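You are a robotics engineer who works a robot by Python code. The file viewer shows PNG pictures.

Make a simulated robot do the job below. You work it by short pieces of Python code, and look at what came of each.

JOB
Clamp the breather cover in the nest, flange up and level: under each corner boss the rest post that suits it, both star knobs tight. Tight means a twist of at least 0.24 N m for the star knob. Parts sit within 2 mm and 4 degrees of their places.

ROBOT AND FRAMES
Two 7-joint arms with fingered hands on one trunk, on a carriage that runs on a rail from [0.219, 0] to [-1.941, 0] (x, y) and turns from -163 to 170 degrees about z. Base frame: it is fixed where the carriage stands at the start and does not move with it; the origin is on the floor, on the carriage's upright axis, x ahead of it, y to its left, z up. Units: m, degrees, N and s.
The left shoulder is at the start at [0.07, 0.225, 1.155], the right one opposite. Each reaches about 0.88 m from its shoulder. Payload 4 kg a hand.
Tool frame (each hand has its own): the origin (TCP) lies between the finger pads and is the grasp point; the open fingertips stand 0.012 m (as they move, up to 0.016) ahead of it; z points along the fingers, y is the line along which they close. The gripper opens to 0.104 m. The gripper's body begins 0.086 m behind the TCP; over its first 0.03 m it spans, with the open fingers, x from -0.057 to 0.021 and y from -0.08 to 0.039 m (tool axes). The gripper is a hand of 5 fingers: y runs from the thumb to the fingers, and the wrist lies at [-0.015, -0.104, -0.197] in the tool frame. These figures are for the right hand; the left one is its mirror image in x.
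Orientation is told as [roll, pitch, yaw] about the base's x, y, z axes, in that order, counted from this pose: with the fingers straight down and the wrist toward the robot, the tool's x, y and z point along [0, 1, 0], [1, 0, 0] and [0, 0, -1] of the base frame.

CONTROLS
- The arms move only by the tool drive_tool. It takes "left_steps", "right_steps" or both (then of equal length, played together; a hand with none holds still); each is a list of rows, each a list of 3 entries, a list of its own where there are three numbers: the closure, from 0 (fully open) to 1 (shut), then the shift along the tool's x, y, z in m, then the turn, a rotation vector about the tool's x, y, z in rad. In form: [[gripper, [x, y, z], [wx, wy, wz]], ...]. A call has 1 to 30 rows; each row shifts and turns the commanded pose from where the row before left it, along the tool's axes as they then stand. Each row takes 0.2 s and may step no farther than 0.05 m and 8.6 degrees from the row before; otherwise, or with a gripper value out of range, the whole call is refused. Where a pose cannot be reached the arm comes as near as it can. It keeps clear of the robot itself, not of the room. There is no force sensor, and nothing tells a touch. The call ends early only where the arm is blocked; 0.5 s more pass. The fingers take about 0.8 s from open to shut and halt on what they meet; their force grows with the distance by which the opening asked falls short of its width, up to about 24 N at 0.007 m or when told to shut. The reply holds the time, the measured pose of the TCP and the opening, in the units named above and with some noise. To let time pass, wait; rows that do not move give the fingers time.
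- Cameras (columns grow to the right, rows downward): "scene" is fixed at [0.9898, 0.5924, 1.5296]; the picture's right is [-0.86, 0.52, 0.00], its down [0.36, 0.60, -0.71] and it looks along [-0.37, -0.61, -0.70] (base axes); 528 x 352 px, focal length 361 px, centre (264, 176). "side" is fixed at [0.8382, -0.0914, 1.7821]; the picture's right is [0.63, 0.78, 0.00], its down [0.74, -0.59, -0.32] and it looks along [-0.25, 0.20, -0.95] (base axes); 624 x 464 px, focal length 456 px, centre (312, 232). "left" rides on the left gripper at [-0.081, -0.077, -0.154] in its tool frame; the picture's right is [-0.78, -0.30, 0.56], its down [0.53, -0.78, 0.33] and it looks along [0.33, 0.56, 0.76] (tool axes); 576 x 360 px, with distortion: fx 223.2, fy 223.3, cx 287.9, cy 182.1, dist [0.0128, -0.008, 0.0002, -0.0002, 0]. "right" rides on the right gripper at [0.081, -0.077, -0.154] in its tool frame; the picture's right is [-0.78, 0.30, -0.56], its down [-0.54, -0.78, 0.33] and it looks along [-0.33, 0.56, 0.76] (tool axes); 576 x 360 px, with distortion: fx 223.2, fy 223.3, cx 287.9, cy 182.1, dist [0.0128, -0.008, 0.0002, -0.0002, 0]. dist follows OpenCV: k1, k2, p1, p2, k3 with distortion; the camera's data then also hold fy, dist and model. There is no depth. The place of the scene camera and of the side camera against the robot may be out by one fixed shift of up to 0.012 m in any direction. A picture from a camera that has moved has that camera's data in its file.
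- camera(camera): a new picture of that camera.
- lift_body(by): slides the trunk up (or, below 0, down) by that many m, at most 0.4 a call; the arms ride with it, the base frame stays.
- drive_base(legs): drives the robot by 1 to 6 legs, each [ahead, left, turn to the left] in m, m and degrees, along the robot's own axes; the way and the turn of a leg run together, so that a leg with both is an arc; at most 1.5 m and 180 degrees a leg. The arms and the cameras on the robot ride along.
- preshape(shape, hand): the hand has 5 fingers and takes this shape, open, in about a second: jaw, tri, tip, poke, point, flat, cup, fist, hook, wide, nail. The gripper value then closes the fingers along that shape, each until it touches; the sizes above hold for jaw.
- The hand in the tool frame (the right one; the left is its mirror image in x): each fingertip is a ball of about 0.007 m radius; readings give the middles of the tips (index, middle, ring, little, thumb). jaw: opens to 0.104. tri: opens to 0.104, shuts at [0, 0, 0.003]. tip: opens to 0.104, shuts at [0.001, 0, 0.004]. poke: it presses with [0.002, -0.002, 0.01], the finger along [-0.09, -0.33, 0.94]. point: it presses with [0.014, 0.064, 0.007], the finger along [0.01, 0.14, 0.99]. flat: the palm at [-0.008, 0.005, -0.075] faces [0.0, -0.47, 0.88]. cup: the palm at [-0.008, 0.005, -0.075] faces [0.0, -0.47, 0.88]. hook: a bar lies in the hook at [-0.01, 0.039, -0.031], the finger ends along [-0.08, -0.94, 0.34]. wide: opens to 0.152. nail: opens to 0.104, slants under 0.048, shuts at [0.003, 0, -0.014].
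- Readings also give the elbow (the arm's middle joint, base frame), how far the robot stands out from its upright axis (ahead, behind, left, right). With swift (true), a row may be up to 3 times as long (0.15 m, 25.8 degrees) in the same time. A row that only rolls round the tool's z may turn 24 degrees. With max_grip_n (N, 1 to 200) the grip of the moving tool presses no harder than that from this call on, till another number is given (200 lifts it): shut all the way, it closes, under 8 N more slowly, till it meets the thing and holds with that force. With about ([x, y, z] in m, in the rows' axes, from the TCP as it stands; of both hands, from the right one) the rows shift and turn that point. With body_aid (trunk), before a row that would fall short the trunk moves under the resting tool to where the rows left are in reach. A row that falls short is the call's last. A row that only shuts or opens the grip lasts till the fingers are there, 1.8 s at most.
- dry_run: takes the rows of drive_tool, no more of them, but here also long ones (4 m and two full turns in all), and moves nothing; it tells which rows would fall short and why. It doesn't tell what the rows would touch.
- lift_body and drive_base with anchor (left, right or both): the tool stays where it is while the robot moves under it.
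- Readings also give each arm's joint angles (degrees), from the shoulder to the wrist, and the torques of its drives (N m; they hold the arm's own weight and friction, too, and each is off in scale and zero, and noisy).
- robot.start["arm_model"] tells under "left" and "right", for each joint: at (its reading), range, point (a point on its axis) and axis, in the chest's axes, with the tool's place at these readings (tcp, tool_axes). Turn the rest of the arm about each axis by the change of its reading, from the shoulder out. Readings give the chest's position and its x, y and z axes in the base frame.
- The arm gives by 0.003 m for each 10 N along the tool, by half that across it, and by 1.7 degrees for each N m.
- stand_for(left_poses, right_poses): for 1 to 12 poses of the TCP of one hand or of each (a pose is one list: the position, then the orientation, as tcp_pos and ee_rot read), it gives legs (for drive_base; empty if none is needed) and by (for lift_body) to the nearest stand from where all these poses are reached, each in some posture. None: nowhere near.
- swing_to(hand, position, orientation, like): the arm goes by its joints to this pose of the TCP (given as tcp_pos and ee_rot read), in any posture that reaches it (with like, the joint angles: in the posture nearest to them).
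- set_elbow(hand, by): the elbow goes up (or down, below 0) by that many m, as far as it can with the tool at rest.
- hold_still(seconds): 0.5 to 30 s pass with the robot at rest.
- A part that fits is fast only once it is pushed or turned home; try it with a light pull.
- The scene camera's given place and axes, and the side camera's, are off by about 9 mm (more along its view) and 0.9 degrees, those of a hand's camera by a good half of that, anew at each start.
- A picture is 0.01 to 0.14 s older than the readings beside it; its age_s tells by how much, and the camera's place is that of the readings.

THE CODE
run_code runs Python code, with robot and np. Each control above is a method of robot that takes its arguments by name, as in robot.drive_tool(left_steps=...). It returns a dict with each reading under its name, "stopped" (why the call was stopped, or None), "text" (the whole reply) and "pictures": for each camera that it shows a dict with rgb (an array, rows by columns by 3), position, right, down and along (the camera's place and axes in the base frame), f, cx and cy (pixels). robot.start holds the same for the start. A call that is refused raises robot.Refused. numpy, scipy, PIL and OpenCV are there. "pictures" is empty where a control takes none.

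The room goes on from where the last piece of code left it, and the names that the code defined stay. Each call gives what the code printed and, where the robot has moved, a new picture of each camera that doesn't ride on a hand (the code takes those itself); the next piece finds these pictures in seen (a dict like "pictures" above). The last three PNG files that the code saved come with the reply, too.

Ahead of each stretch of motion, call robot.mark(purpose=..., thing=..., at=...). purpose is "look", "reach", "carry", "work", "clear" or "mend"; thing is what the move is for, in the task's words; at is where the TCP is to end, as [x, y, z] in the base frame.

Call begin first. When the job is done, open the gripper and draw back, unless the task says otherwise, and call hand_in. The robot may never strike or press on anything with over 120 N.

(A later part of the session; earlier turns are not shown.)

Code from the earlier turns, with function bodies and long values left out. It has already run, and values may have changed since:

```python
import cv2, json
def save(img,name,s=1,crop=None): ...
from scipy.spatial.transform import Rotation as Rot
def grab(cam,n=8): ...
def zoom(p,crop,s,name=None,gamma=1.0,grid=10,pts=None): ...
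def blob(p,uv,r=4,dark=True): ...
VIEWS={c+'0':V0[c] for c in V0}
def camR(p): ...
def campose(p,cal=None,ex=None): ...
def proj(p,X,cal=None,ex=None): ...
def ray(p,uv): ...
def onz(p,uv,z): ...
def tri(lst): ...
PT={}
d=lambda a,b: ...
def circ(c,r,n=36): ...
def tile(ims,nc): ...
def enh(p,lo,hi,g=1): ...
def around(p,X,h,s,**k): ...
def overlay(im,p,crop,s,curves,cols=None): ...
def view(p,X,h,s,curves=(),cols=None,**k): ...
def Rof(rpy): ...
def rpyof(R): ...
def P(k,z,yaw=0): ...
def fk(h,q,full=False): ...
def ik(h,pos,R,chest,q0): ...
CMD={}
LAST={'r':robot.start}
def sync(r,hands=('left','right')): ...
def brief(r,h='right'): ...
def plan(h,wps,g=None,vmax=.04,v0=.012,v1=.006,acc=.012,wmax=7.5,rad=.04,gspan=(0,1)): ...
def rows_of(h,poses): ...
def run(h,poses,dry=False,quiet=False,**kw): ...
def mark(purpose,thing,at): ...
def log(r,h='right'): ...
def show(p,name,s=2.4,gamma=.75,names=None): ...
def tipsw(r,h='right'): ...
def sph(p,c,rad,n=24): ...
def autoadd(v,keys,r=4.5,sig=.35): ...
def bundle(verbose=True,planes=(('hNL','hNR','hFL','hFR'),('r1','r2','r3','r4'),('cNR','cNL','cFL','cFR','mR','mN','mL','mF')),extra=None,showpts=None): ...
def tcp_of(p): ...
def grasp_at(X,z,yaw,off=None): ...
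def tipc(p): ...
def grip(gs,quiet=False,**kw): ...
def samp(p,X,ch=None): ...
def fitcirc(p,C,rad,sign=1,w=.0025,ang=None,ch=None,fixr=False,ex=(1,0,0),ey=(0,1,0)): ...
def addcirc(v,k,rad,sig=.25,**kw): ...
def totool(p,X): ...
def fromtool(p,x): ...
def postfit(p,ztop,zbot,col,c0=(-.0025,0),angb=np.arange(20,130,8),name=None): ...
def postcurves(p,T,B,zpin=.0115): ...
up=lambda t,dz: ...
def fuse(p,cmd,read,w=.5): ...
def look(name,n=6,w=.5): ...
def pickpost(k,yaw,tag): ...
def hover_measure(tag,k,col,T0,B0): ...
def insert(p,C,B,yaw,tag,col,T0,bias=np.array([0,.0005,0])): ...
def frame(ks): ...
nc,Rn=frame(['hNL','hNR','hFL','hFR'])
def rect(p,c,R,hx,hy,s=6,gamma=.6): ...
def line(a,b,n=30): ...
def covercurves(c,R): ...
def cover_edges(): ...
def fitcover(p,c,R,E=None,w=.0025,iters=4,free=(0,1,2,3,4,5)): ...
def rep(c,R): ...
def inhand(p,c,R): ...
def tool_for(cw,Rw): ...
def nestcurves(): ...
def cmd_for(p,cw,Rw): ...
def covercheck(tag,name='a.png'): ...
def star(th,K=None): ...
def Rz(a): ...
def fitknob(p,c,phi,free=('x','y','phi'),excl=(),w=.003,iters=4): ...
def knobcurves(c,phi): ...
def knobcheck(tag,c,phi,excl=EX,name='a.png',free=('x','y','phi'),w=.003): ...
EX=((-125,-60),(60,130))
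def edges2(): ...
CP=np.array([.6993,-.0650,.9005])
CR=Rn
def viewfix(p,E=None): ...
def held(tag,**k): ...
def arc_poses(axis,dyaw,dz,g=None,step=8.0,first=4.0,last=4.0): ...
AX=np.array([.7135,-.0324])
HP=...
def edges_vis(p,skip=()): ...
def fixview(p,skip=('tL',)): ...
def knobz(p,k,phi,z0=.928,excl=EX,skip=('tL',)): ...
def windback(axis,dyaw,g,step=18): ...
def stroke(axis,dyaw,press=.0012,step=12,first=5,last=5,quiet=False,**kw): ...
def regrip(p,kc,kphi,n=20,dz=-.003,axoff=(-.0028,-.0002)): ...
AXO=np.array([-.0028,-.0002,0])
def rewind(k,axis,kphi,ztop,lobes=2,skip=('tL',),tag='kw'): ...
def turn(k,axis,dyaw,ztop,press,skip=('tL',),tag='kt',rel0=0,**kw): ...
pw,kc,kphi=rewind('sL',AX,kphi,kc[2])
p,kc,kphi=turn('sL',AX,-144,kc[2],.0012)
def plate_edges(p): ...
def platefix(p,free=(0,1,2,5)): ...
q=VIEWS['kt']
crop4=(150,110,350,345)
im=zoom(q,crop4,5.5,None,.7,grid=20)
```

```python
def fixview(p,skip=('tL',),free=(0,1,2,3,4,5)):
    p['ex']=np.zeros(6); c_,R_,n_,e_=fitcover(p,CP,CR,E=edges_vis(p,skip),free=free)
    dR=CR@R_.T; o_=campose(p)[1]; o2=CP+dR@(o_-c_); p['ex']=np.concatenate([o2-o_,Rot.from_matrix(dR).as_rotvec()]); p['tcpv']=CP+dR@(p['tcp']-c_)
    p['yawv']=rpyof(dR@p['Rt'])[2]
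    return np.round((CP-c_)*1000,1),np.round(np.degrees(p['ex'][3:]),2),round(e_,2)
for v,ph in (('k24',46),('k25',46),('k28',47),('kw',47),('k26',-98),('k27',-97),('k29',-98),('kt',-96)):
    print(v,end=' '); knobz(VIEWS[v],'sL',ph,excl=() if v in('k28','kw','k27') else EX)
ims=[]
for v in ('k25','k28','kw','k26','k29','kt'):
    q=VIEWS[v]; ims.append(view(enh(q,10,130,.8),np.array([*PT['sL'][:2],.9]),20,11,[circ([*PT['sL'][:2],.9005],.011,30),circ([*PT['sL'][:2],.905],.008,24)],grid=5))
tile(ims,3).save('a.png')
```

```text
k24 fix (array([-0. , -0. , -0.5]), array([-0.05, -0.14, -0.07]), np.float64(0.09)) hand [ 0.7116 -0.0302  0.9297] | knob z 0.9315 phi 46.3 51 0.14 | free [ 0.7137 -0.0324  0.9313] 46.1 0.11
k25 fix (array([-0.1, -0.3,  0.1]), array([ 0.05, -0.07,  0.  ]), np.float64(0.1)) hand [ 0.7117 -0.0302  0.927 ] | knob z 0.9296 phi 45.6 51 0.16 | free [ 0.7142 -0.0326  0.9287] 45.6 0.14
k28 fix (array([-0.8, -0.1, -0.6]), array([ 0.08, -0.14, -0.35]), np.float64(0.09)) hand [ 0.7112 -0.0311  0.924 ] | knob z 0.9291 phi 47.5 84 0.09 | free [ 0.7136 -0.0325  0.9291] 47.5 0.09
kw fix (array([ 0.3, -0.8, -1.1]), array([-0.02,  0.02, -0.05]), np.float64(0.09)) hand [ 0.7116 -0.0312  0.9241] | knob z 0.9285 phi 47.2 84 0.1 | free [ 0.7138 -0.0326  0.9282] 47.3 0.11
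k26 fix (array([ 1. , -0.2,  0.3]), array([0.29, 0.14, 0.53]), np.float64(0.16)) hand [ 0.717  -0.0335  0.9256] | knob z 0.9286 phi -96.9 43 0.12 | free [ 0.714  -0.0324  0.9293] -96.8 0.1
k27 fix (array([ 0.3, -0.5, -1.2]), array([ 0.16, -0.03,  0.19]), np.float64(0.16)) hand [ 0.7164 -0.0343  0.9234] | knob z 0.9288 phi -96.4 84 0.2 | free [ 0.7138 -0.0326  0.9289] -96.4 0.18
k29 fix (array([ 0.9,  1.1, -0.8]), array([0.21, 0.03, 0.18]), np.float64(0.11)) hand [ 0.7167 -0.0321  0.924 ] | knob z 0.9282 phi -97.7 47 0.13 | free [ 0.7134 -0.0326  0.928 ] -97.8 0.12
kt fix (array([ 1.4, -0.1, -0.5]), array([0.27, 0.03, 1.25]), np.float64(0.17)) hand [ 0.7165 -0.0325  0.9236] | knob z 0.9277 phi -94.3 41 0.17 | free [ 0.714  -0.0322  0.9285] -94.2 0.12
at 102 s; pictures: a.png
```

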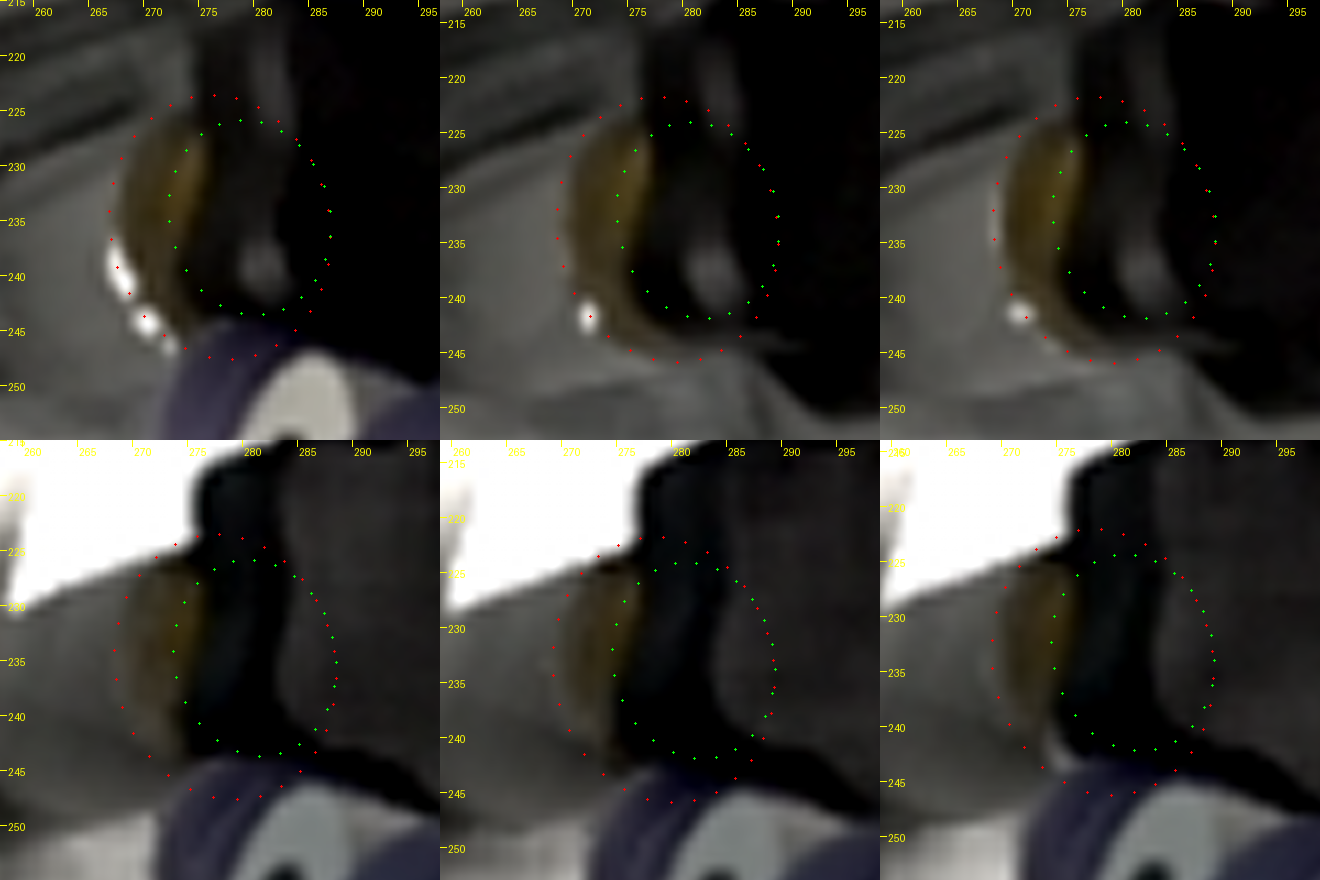

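```python
run('right',arc_poses(AX,-56,0),dry=True)
c0=dict(CMD['right'])
pl=arc_poses(AX,-56,0,step=8,first=8,last=8); CMD['right']=dict(p=pl[-1][0],R=pl[-1][1],g=1.0); pl2=arc_poses(AX,216,0,step=24,first=24,last=24); CMD['right']=c0
run('right',pl+pl2,dry=True)
q=np.array(LAST['r']['right_joint angles']); chest=np.array(LAST['r']['chest position'])
for yaw in (-110,-130,-150,-160):
    q,e=ik('right',np.array([*PT['sL'][:2],.925]),Rof([0,0,yaw]),chest,q); print(yaw,np.round(q),round(e,1),np.round(fk('right',q,True)[2][3]+chest,2))
```

```text
8 every row is in reach
right fingertips at the last pose, as now bent (base frame): [[0.701, -0.05, 0.92], [0.692, -0.035, 0.92], [0.691, -0.018, 0.924], [0.683, -0.005, 0.936], [0.732, -0.028, 0.921]]
16 every row is in reach
right fingertips at the last pose, as now bent (base frame): [[0.714, -0.014, 0.92], [0.729, -0.021, 0.92], [0.74, -0.034, 0.924], [0.754, -0.04, 0.936], [0.701, -0.05, 0.921]]
-110 [ 105.   -3. -120.   68.  -68.  105.   -7.] 0.0 [ 0.58 -0.19  1.23]
-130 [ 102.   -3. -120.   60.  -59.  108.    6.] 0.0 [ 0.58 -0.19  1.22]
-150 [ 100.   -2. -117.   55.  -53.  109.   21.] 0.0 [ 0.59 -0.2   1.2 ]
-160 [  98.   -0. -115.   54.  -50.  108.   30.] 0.0 [ 0.59 -0.21  1.2 ]
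at 102 s; pictures: scene, side
```

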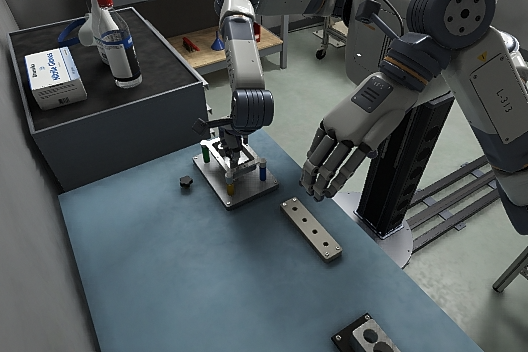

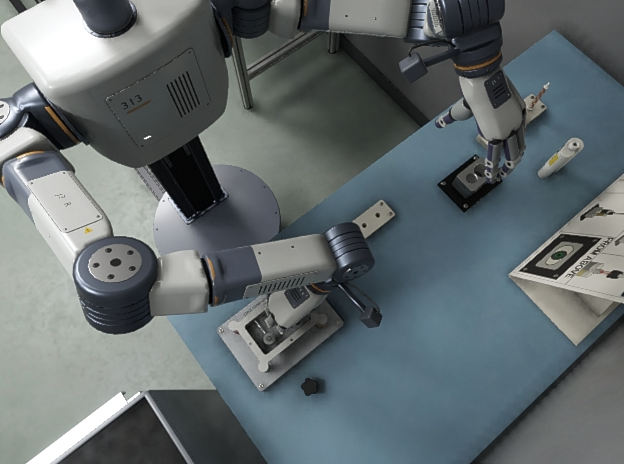

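```python
def turn(k,axis,dyaw,ztop,press,skip=('tL',),tag='kt',rel0=0,**kw):
    mark('work','star knob',arc_poses(axis,dyaw,0)[-1][0])
    r=stroke(axis,dyaw,press=press,quiet=True,**kw); p=look(tag); yaw=rpyof(p['Rt'])[2]
    kc,ph=knobz(p,k,yaw+rel0,z0=ztop,skip=skip); yc=rpyof(CMD['right']['R'])[2]
    print('  turned: yaw cmd',round(yc,1),'read',round(yaw,1),'seen',round(p['yawv'],1),'knob-hand',round(ph-p['yawv'],1),'knob-cmd',round(ph-yc,1),'tq',r['right_joint torques'],'q',r['right_joint angles'],'gap',r['right_finger_gap']); print('  tips',r['right_fingertips'])
    return p,kc,ph
p,kc,kphi=turn('sL',AX,-20,.9277,0,rel0=4,step=8,first=4,last=4)
view(p,kc,50,10,knobcurves(kc,kphi),gamma=.55).save('a.png')
```

```text
kt tcp [ 0.7155 -0.0339  0.9237] [   0.2    -0.35 -117.99] cam-cmd [-0.1  0.8 -0.5] read-cmd [-1.2 -0.7 -0.5]
fix (array([ 1.2,  0.2, -0.8]), array([ 0.31, -0.04,  0.83]), np.float64(0.17)) hand [ 0.7162 -0.0336  0.9231] | knob z 0.9271 phi -113.0 44 0.28 | free [ 0.7132 -0.0328  0.9268] -112.7 0.23
  turned: yaw cmd -118.1 read -118.0 seen -117.2 knob-hand 4.2 knob-cmd 5.1 tq [25.81, 1.97, 4.33, -1.99, -0.21, 1.7, -0.14] q [99.4, -1.4, -112.4, 64.6, -71.6, 111.5, -0.4] gap 0.021
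  tips [[0.0059, 0.0181, 0.0045], [-0.0104, 0.0185, 0.0035], [-0.0277, 0.0125, -0.0003], [-0.0418, 0.0142, -0.0122], [-0.0005, -0.0206, 0.0026]]
at 103 s; pictures: scene, side, a.png
```

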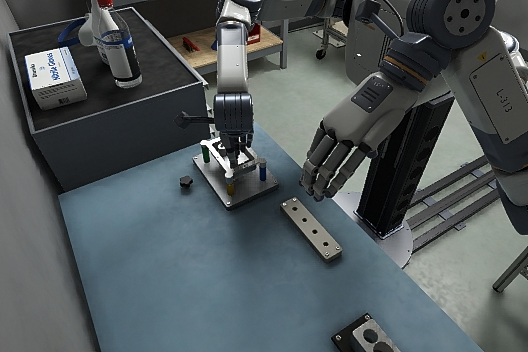

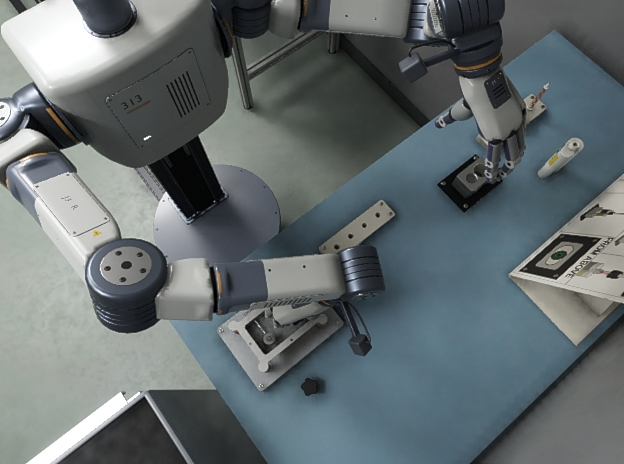

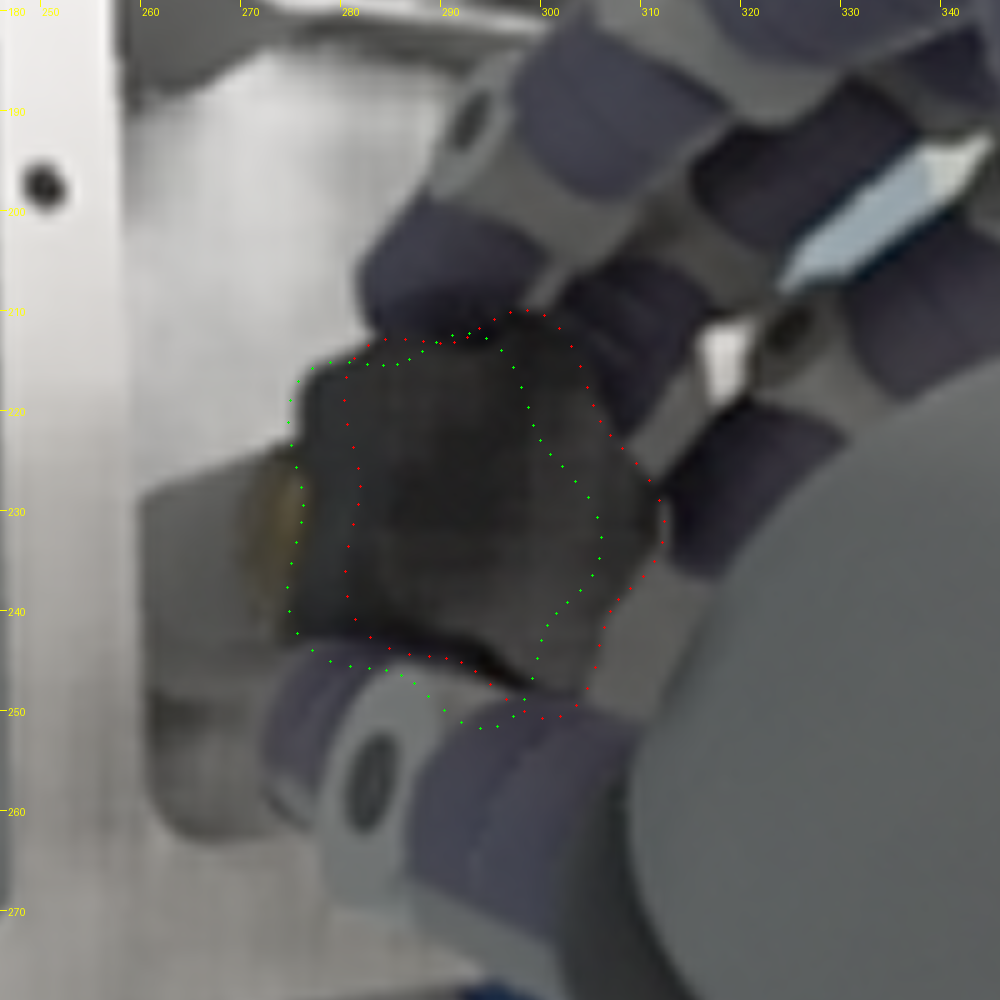

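```python
p,kc,kphi=turn('sL',AX,-30,.9277,0,rel0=6,step=8,first=4,last=4)
view(p,kc,50,10,knobcurves(kc,kphi),gamma=.55).save('a.png')
```

```text
kt tcp [ 0.7151 -0.0347  0.9236] [ 1.2000e-01 -8.0000e-02 -1.4793e+02] cam-cmd [ 1.2  0.2 -0.8] read-cmd [-0.   0.5 -0.7]
fix (array([ 0.6, -0.2, -0.5]), array([0.4 , 0.12, 0.81]), np.float64(0.1)) hand [ 0.7153 -0.0348  0.9233] | knob z 0.927 phi -145.1 45 0.14 | free [ 0.7137 -0.0327  0.9273] -145.4 0.15
  turned: yaw cmd -148.1 read -147.9 seen -147.1 knob-hand 2.0 knob-cmd 3.0 tq [26.87, 1.47, 4.52, -1.41, -0.1, 1.67, -0.04] q [96.2, -0.1, -109.5, 55.4, -60.3, 112.4, 21.9] gap 0.021
  tips [[0.0059, 0.0181, 0.0045], [-0.0107, 0.0186, 0.0043], [-0.0277, 0.0125, -0.0003], [-0.0418, 0.0142, -0.0122], [0.001, -0.0196, 0.003]]
at 104 s; pictures: scene, side, a.png
```

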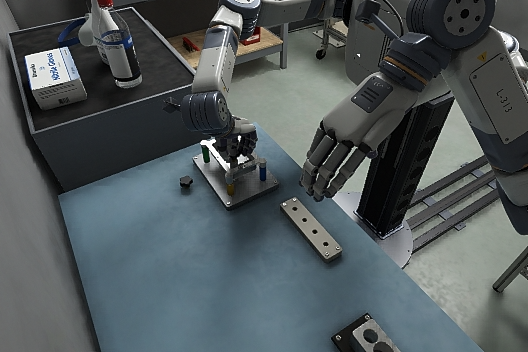

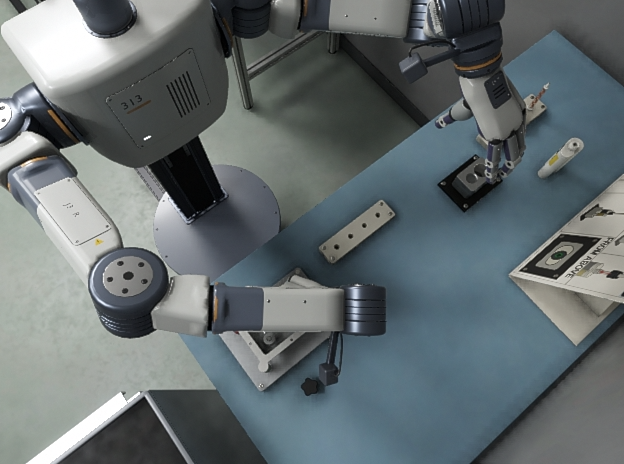

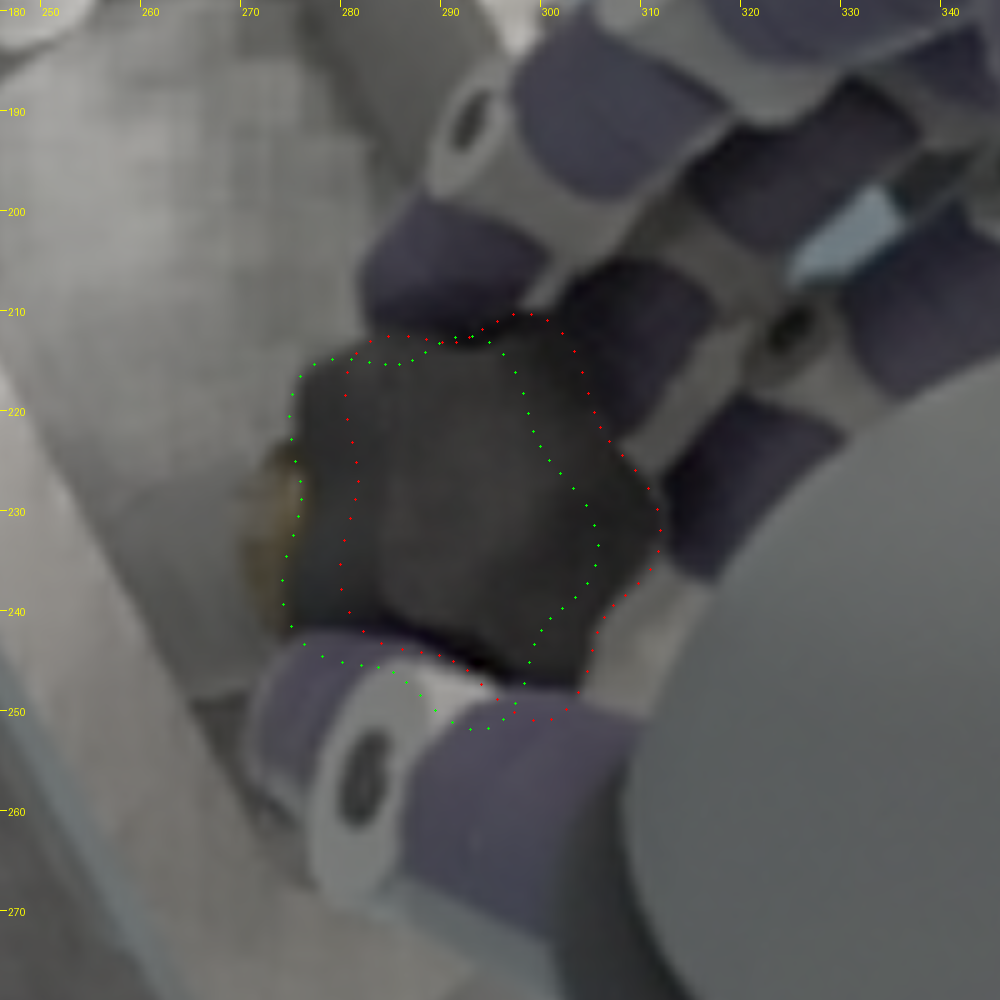

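```python
run('right',arc_poses(AX,219,0,step=8,first=8,last=8),dry=True)
```

```text
28 right hand would fall short: row 28 (row 28: joint 7 at its end (1 is at the shoulder); short by 0.002 m and 9.0 degrees; another posture of the arm reaches the last pose; with body_aid the robot looks for a place from which the rows are in reach)
right fingertips at the last pose, as now bent (base frame): [[0.711, -0.014, 0.92], [0.727, -0.019, 0.92], [0.74, -0.03, 0.924], [0.755, -0.033, 0.936], [0.703, -0.051, 0.921]]
at 104 s; pictures: scene, side
```

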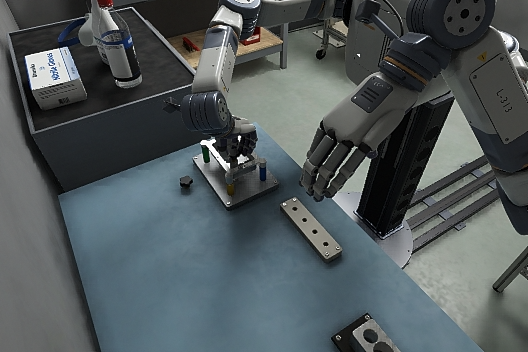

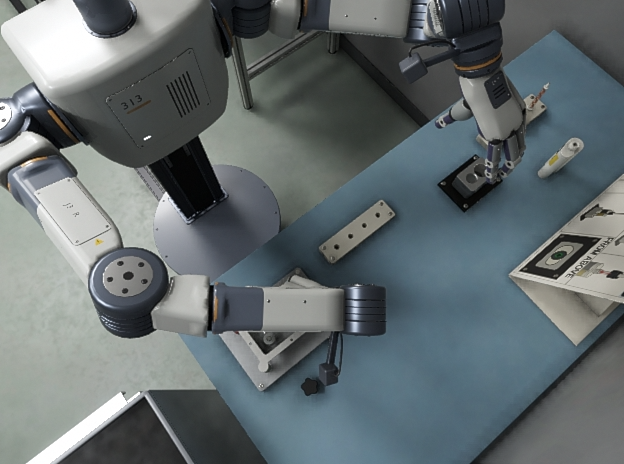

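```python
def ok(poses):
    s=robot.dry_run(right_steps=rows_of('right',poses))['text']; 
    if not s.startswith('every row'): print(s)
    return s.startswith('every row')
if ok(arc_poses(AX,-18,0)):
    p,kc,kphi=turn('sL',AX,-17,.927,0,rel0=3,step=8,first=4,last=4)
    if kphi-p['yawv']<7:
        pw,kc,kphi=rewind('sL',AX,kphi,.9272,lobes=3); brief(LAST['r'])
        view(pw,kc,50,10,knobcurves(kc,kphi),gamma=.55).save('a.png')
```

```text
kt tcp [ 0.7142 -0.0348  0.9238] [-2.0000e-02 -2.5000e-01 -1.6514e+02] cam-cmd [ 0.6  1.  -0. ] read-cmd [ 0.3  0.4 -0.8]
fix (array([ 0.8, -0.5, -0.7]), array([ 0.25, -0.13,  0.63]), np.float64(0.09)) hand [ 0.7147 -0.0353  0.9232] | knob z 0.9273 phi -162.3 42 0.13 | free [ 0.7137 -0.0328  0.9278] -162.4 0.11
  turned: yaw cmd -165.1 read -165.1 seen -164.5 knob-hand 2.2 knob-cmd 2.8 tq [27.18, 2.13, 4.34, -1.72, 0.15, 1.4, -0.04] q [96.5, 2.1, -110.1, 53.7, -51.9, 109.1, 35.3] gap 0.021
  tips [[0.0059, 0.0181, 0.0045], [-0.0107, 0.0186, 0.0043], [-0.0277, 0.0125, -0.0003], [-0.0418, 0.0142, -0.0122], [-0.0006, -0.0199, 0.0031]]
kw tcp [ 0.7116 -0.0308  0.9243] [-0.17  0.07 53.81] cam-cmd [-0.1  0.4 -1. ] read-cmd [ 0.9 -1.1 -0.5]
fix (array([ 0.3, -0.9, -0.7]), array([ 0.27, -0.21,  0.15]), np.float64(0.09)) hand [ 0.7117 -0.0317  0.9239] | knob z 0.928 phi 53.1 83 0.12 | free [ 0.7138 -0.0327  0.9277] 53.5 0.13
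  open: knob in tool [-0.0019  0.0005 -0.0041] rel -0.7
t 110.2 stopped None tcp [0.7123, -0.0317, 0.9242] [-0.1, 0.1, 54.0] gap 0.0465 cmd [ 0.7114 -0.0306  0.9247] [ 0.   0.  53.7]
 q [114.4, 30.1, -125.9, 107.2, -91.8, 27.7, -154.7] tq [22.79, 0.13, 6.39, -1.46, -0.28, -0.72, -0.18] elbow [0.5304, -0.3804, 1.2635] chest [0.1804, -0.0002, 1.1483]
 tips [[0.0064, 0.031, 0.0038], [-0.0119, 0.0301, 0.0036], [-0.0277, 0.0311, -0.0004], [-0.0414, 0.0331, -0.0122], [0.0, -0.0325, 0.003]]
at 110 s; pictures: scene, side, a.png
```

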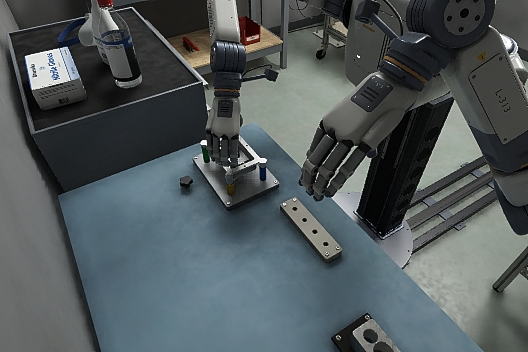

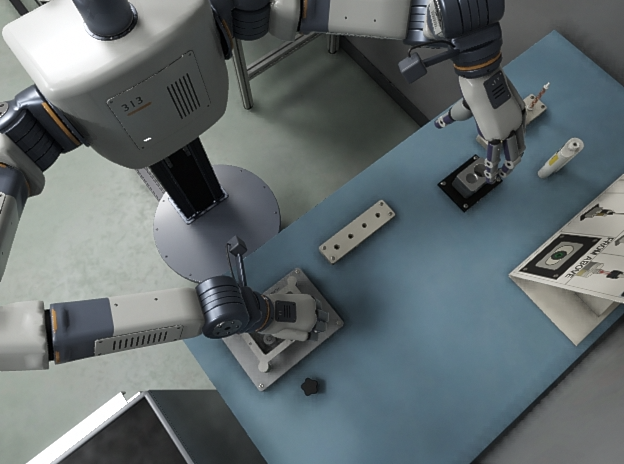

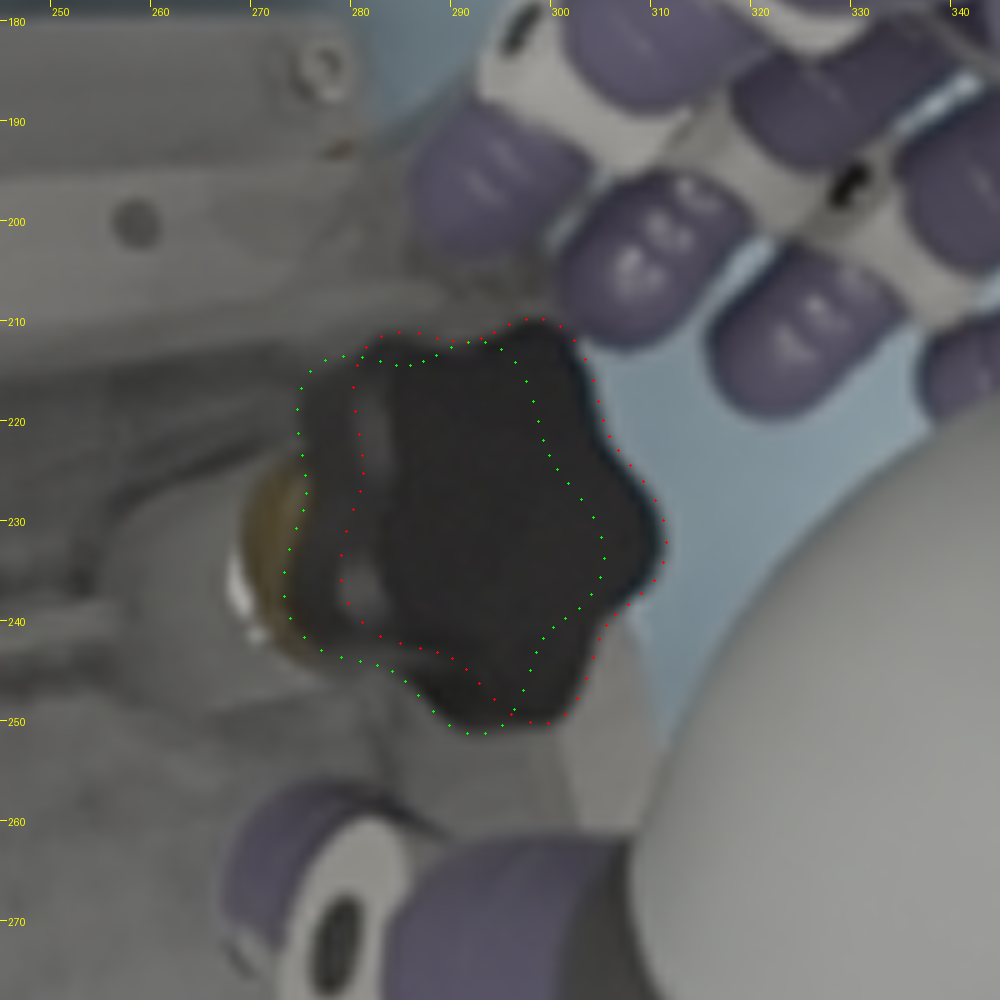

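```python
ims=[]
for v,k,ph in (('r6','k1',14),('r6','k2',-5),('c7','k2',-5),('gd','k2',-5),('r5','k1',14),('k26','k1',14)):
    q=VIEWS[v]; c_,ph_,K,n_,e_=fitknob(q,PT[k],ph); 
    ims.append(view(enh(q,10,140,.7),c_-[0,0,.019],11,20,[circ(c_-[0,0,z],.008,36) for z in (.022,.024,.026,.028)]+knobcurves(c_,ph_)[1:],cols=['red','lime','cyan','magenta','white'],grid=5))
tile(ims,3).save('a.png')
```

```text
at 110 s; pictures: a.png
```

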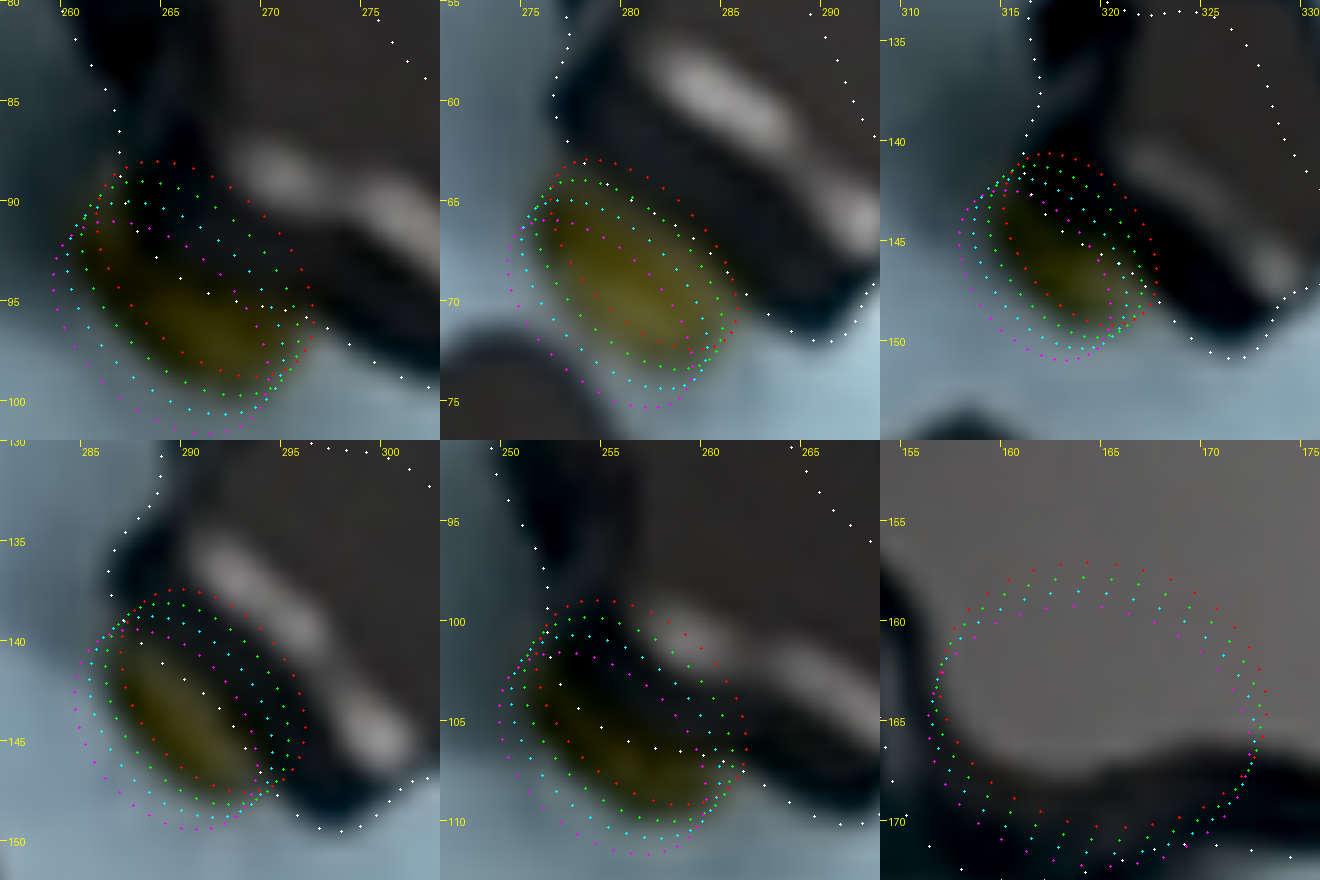

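```python
grip([1.0],quiet=True,max_grip_n=20)
p,kc,kphi=turn('sL',AX,-218.5,.9275,.0006,rel0=3)
view(p,kc,50,10,knobcurves(kc,kphi),gamma=.55).save('a.png')
```

```text
kt tcp [ 0.7142 -0.0348  0.9239] [ 1.6000e-01 -7.0000e-02 -1.6495e+02] cam-cmd [-0.5  0.6 -0.3] read-cmd [ 1.1  0.8 -0.3]
fix (array([ 0.6, -0.8, -1.4]), array([ 0.29,  0.05, -0.1 ]), np.float64(0.09)) hand [ 0.7149 -0.0357  0.9227] | knob z 0.9264 phi -164.5 43 0.17 | free [ 0.7128 -0.0323  0.9255] -164.3 0.13
  turned: yaw cmd -164.8 read -164.9 seen -165.0 knob-hand 0.6 knob-cmd 0.3 tq [27.72, 2.43, 4.49, -1.6, 0.06, 1.18, -0.13] q [97.4, 1.9, -111.7, 54.0, -50.5, 108.4, 34.8] gap 0.0205
  tips [[0.0056, 0.0179, 0.0034], [-0.0117, 0.0193, 0.0035], [-0.0275, 0.0122, 0.0], [-0.0415, 0.0133, -0.0123], [-0.0001, -0.0209, 0.0029]]
at 116 s; pictures: scene, side, a.png
```

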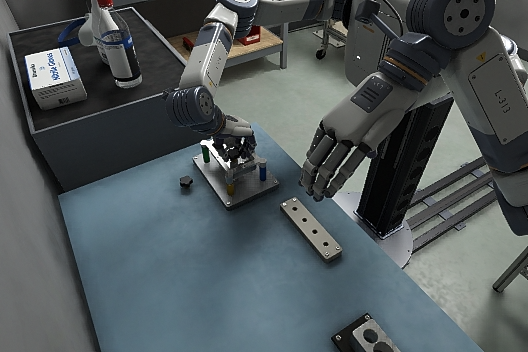

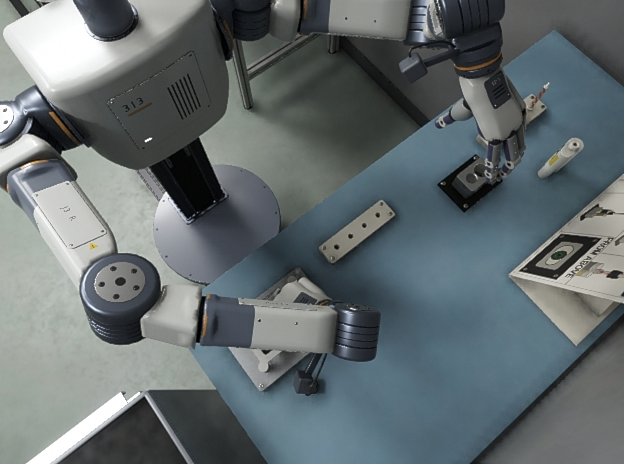

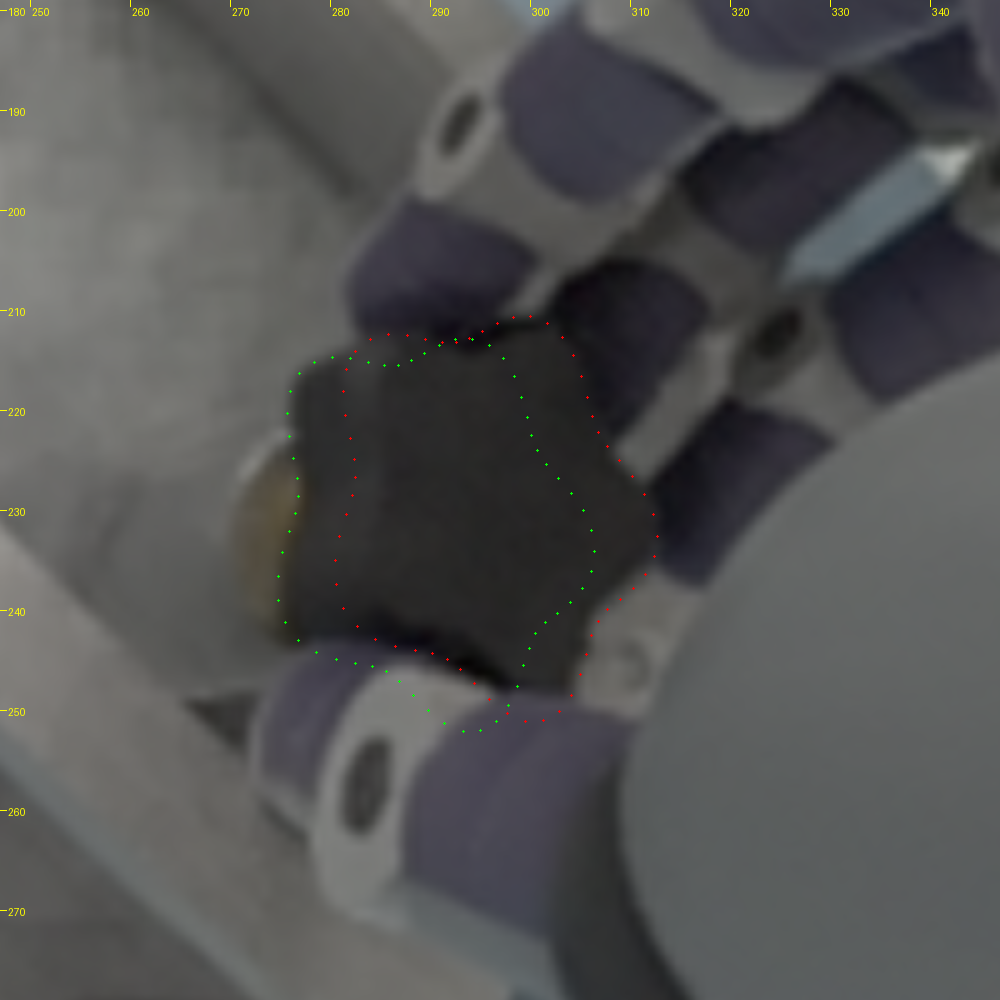

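```python
TOT=715
def cycle(k,axis,kphi,ztop,chunks,skip=('tL',),lobes=3,n=20,end=-165):
    global TOT
    pw,kc,ph=rewind(k,axis,kphi,ztop,lobes=lobes,skip=skip)
    rel=(ph-pw['yawv']+36)%72-36; off=pw['Rt'].T@(kc-pw['tcpv'])
    if abs(rel)>9 or np.hypot(off[0]+.0025,off[1])>.0025: print('check'); return pw,kc,ph,False
    grip([1.0],quiet=True,max_grip_n=n)
    return go(k,axis,ztop,chunks,skip,end,.0006)
def go(k,axis,ztop,chunks,skip=('tL',),end=-165,press=0):
    global TOT
    A=end-rpyof(CMD['right']['R'])[2]
    for i in range(chunks):
        p,kc,ph=turn(k,axis,A/chunks,ztop,press if i==0 else 0,rel0=3,skip=skip); TOT-=A/chunks
        lag=(ph-p['yawv']+20)%72-20
        if abs(lag)>7 or LAST['r']['stopped']: print('LAG',lag); break
    print('total',TOT); view(p,kc,50,10,knobcurves(kc,ph),gamma=.55).save('a.png')
    return p,kc,ph,abs(lag)<=7
p,kc,kphi,fr=cycle('sL',AX,kphi,.9268,2)
```

```text
kw tcp [ 0.7113 -0.0307  0.9237] [ 0.27 -0.32 51.6 ] cam-cmd [-0.6  0.8 -1.6] read-cmd [ 0.1 -1.4 -0.7]
fix (array([-1. , -1.2, -0.6]), array([-0.33,  0.12, -0.86]), np.float64(0.1)) hand [ 0.7108 -0.0319  0.923 ] | knob z 0.9271 phi 50.9 84 0.11 | free [ 0.7135 -0.0326  0.9271] 51.1 0.12
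  open: knob in tool [-0.0025  0.0013 -0.0042] rel -0.7
kt tcp [ 0.7156 -0.031   0.9232] [  0.36  -0.13 -56.38] cam-cmd [-0.2  0.7 -1.3] read-cmd [-1.3 -0.5 -0.9]
fix (array([1.1, 0.6, 3.5]), array([-3.33,  0.07,  1.48]), np.float64(0.11)) hand [ 0.7158 -0.0285  0.9245] | knob z 0.9268 phi -55.8 44 0.16 | free [ 0.7138 -0.0312  0.9284] -55.5 0.13
  turned: yaw cmd -56.7 read -56.4 seen -54.9 knob-hand -0.9 knob-cmd 0.9 tq [25.28, 3.72, 5.14, -2.96, -1.2, 1.54, -0.09] q [107.4, 6.1, -114.9, 94.2, -97.5, 95.2, -38.7] gap 0.0228
  tips [[0.0058, 0.0194, 0.0032], [-0.0109, 0.0188, 0.005], [-0.0267, 0.0147, 0.0008], [-0.0427, 0.0168, -0.0115], [0.0002, -0.02, 0.0042]]
kt tcp [ 0.7147 -0.0353  0.9231] [ 7.0000e-01 -6.0000e-02 -1.6525e+02] cam-cmd [ 1.3 -0.2 -1.4] read-cmd [ 1.3 -0.2 -1.2]
fix (array([ 1. , -0.8, -1.1]), array([0.75, 0.29, 0.51]), np.float64(0.08)) hand [ 0.7155 -0.0362  0.9223] | knob z 0.9256 phi -162.6 43 0.14 | free [ 0.7136 -0.0327  0.9259] -162.7 0.15
  turned: yaw cmd -165.0 read -165.2 seen -164.7 knob-hand 2.1 knob-cmd 2.4 tq [26.65, 1.02, 3.84, -0.51, 0.62, 1.88, -0.07] q [96.7, 1.8, -111.3, 53.8, -51.4, 108.5, 35.1] gap 0.0228
  tips [[0.0055, 0.0179, 0.0032], [-0.0124, 0.0192, 0.0039], [-0.0267, 0.0147, 0.0008], [-0.0427, 0.0168, -0.0115], [-0.0012, -0.0202, 0.0033]]
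total 931.5400814500288
at 127 s; pictures: scene, side, a.png
```

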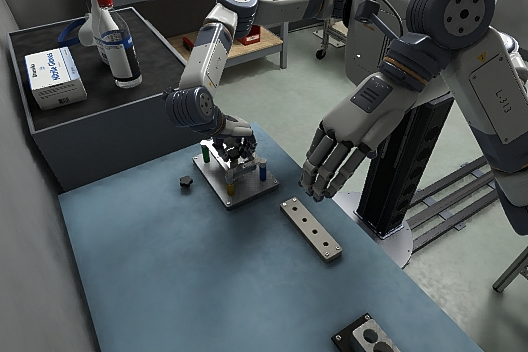

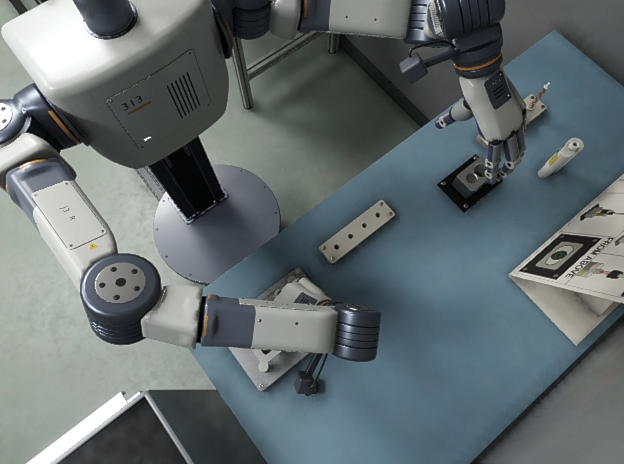

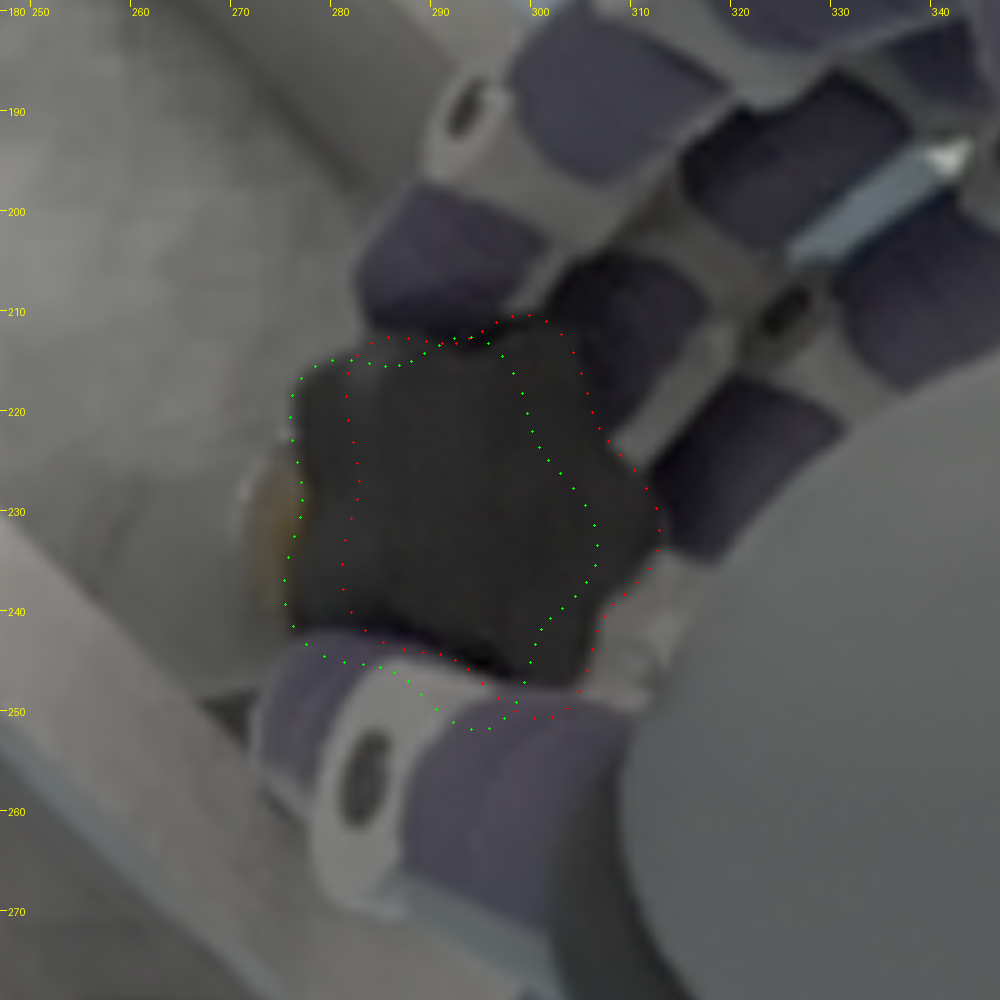

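```python
_fv=fixview
def fixview(p,skip=('tL',)):
    f=_fv(p,skip)
    if np.abs(f[1][:2]).max()>1.2: f=_fv(p,skip,free=(0,1,2,5))
    return f
p,kc,kphi,fr=cycle('sL',AX,kphi,.9262,4)
```

```text
kw tcp [ 0.7111 -0.031   0.9234] [-0.18 -0.29 53.68] cam-cmd [-0.7 -0.8  0. ] read-cmd [-0.4 -1.  -1.2]
fix (array([-0.2, -0.6, -1. ]), array([-0.  , -0.07, -0.53]), np.float64(0.07)) hand [ 0.7112 -0.0317  0.9224] | knob z 0.9264 phi 52.9 84 0.11 | free [ 0.7136 -0.0326  0.9263] 53.0 0.1
  open: knob in tool [-0.0024  0.0008 -0.004 ] rel -0.8
kt tcp [ 0.7136 -0.03    0.9229] [-0.1   0.05 -1.4 ] cam-cmd [-0.9 -1.  -0.2] read-cmd [ 0.2 -0.8 -0.7]
fix (array([-0.1, -0.2, -0.7]), array([0.18, 0.37, 0.  ]), np.float64(0.09)) hand [ 0.7137 -0.0303  0.9222] | knob z 0.9261 phi -1.3 46 0.14 | free [ 0.714  -0.0329  0.9253] -1.4 0.08
  turned: yaw cmd -1.2 read -1.4 seen -1.4 knob-hand 0.1 knob-cmd -0.1 tq [22.85, 1.7, 5.09, -2.41, -1.09, 1.25, -0.34] q [112.1, 20.4, -119.9, 112.1, -118.4, 65.6, -76.8] gap 0.0224
  tips [[0.007, 0.0174, 0.0045], [-0.0111, 0.0185, 0.0035], [-0.0268, 0.0128, 0.0013], [-0.0429, 0.0144, -0.0117], [0.0003, -0.0202, 0.003]]
kt tcp [ 0.7159 -0.0309  0.9229] [  0.13  -0.26 -55.77] cam-cmd [ 0.7  0.5 -0.4] read-cmd [-0.6 -0.2 -0.2]
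fix (array([ 0.1, -0.1, -0.9]), array([0.  , 0.  , 0.07]), np.float64(0.14)) hand [ 0.716  -0.0311  0.9221] | knob z 0.9257 phi -54.0 43 0.19 | free [ 0.7137 -0.0328  0.9255] -54.3 0.13
  turned: yaw cmd -55.8 read -55.8 seen -55.7 knob-hand 1.7 knob-cmd 1.8 tq [23.98, 2.15, 4.87, -1.33, -0.56, 1.08, -0.33] q [107.4, 6.1, -115.3, 94.4, -97.6, 94.7, -39.1] gap 0.0234
  tips [[0.007, 0.0174, 0.0045], [-0.0111, 0.0185, 0.0035], [-0.0268, 0.0128, 0.0013], [-0.0429, 0.0144, -0.0117], [0.0003, -0.0214, 0.0029]]
kt tcp [ 0.7161 -0.0338  0.9229] [   0.14   -0.31 -110.69] cam-cmd [ 0.1 -0.8 -0.6] read-cmd [-0.1 -0.3 -0.1]
fix (array([ 0.7,  0. , -1. ]), array([ 0.24, -0.12, -0.  ]), np.float64(0.17)) hand [ 0.7167 -0.0339  0.9221] | knob z 0.9253 phi -109.1 46 0.16 | free [ 0.7135 -0.0326  0.9253] -109.3 0.15
  turned: yaw cmd -110.4 read -110.7 seen -110.7 knob-hand 1.5 knob-cmd 1.3 tq [26.01, 2.55, 4.34, -1.92, -0.5, 1.43, -0.04] q [100.7, -1.1, -112.9, 67.8, -74.2, 110.4, -5.5] gap 0.0212
  tips [[0.0061, 0.0181, 0.0041], [-0.0111, 0.0185, 0.0035], [-0.0268, 0.0128, 0.0013], [-0.0429, 0.0144, -0.0117], [0.0003, -0.0214, 0.0029]]
kt tcp [ 0.7142 -0.0356  0.9223] [ 2.8000e-01  8.0000e-02 -1.6512e+02] cam-cmd [ 1.4  0.3 -2. ] read-cmd [-0.5 -1.8 -1.3]
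fix (array([ 0.7, -0.4, -0.9]), array([0.36, 0.18, 0.09]), np.float64(0.12)) hand [ 0.715  -0.0361  0.9215] | knob z 0.9248 phi -163.4 47 0.12 | free [ 0.7133 -0.0324  0.9245] -163.5 0.14
  turned: yaw cmd -165.0 read -165.1 seen -165.0 knob-hand 1.7 knob-cmd 1.6 tq [26.42, 1.84, 4.65, -1.12, 0.3, 1.17, -0.09] q [95.3, 2.6, -107.9, 53.9, -54.1, 109.8, 36.0] gap 0.0216
  tips [[0.0061, 0.0181, 0.0041], [-0.0111, 0.0185, 0.0035], [-0.0268, 0.0128, 0.0013], [-0.0429, 0.0144, -0.0117], [-0.0003, -0.0203, 0.0019]]
total 1149.945984153648
at 142 s; pictures: scene, side, a.png
```

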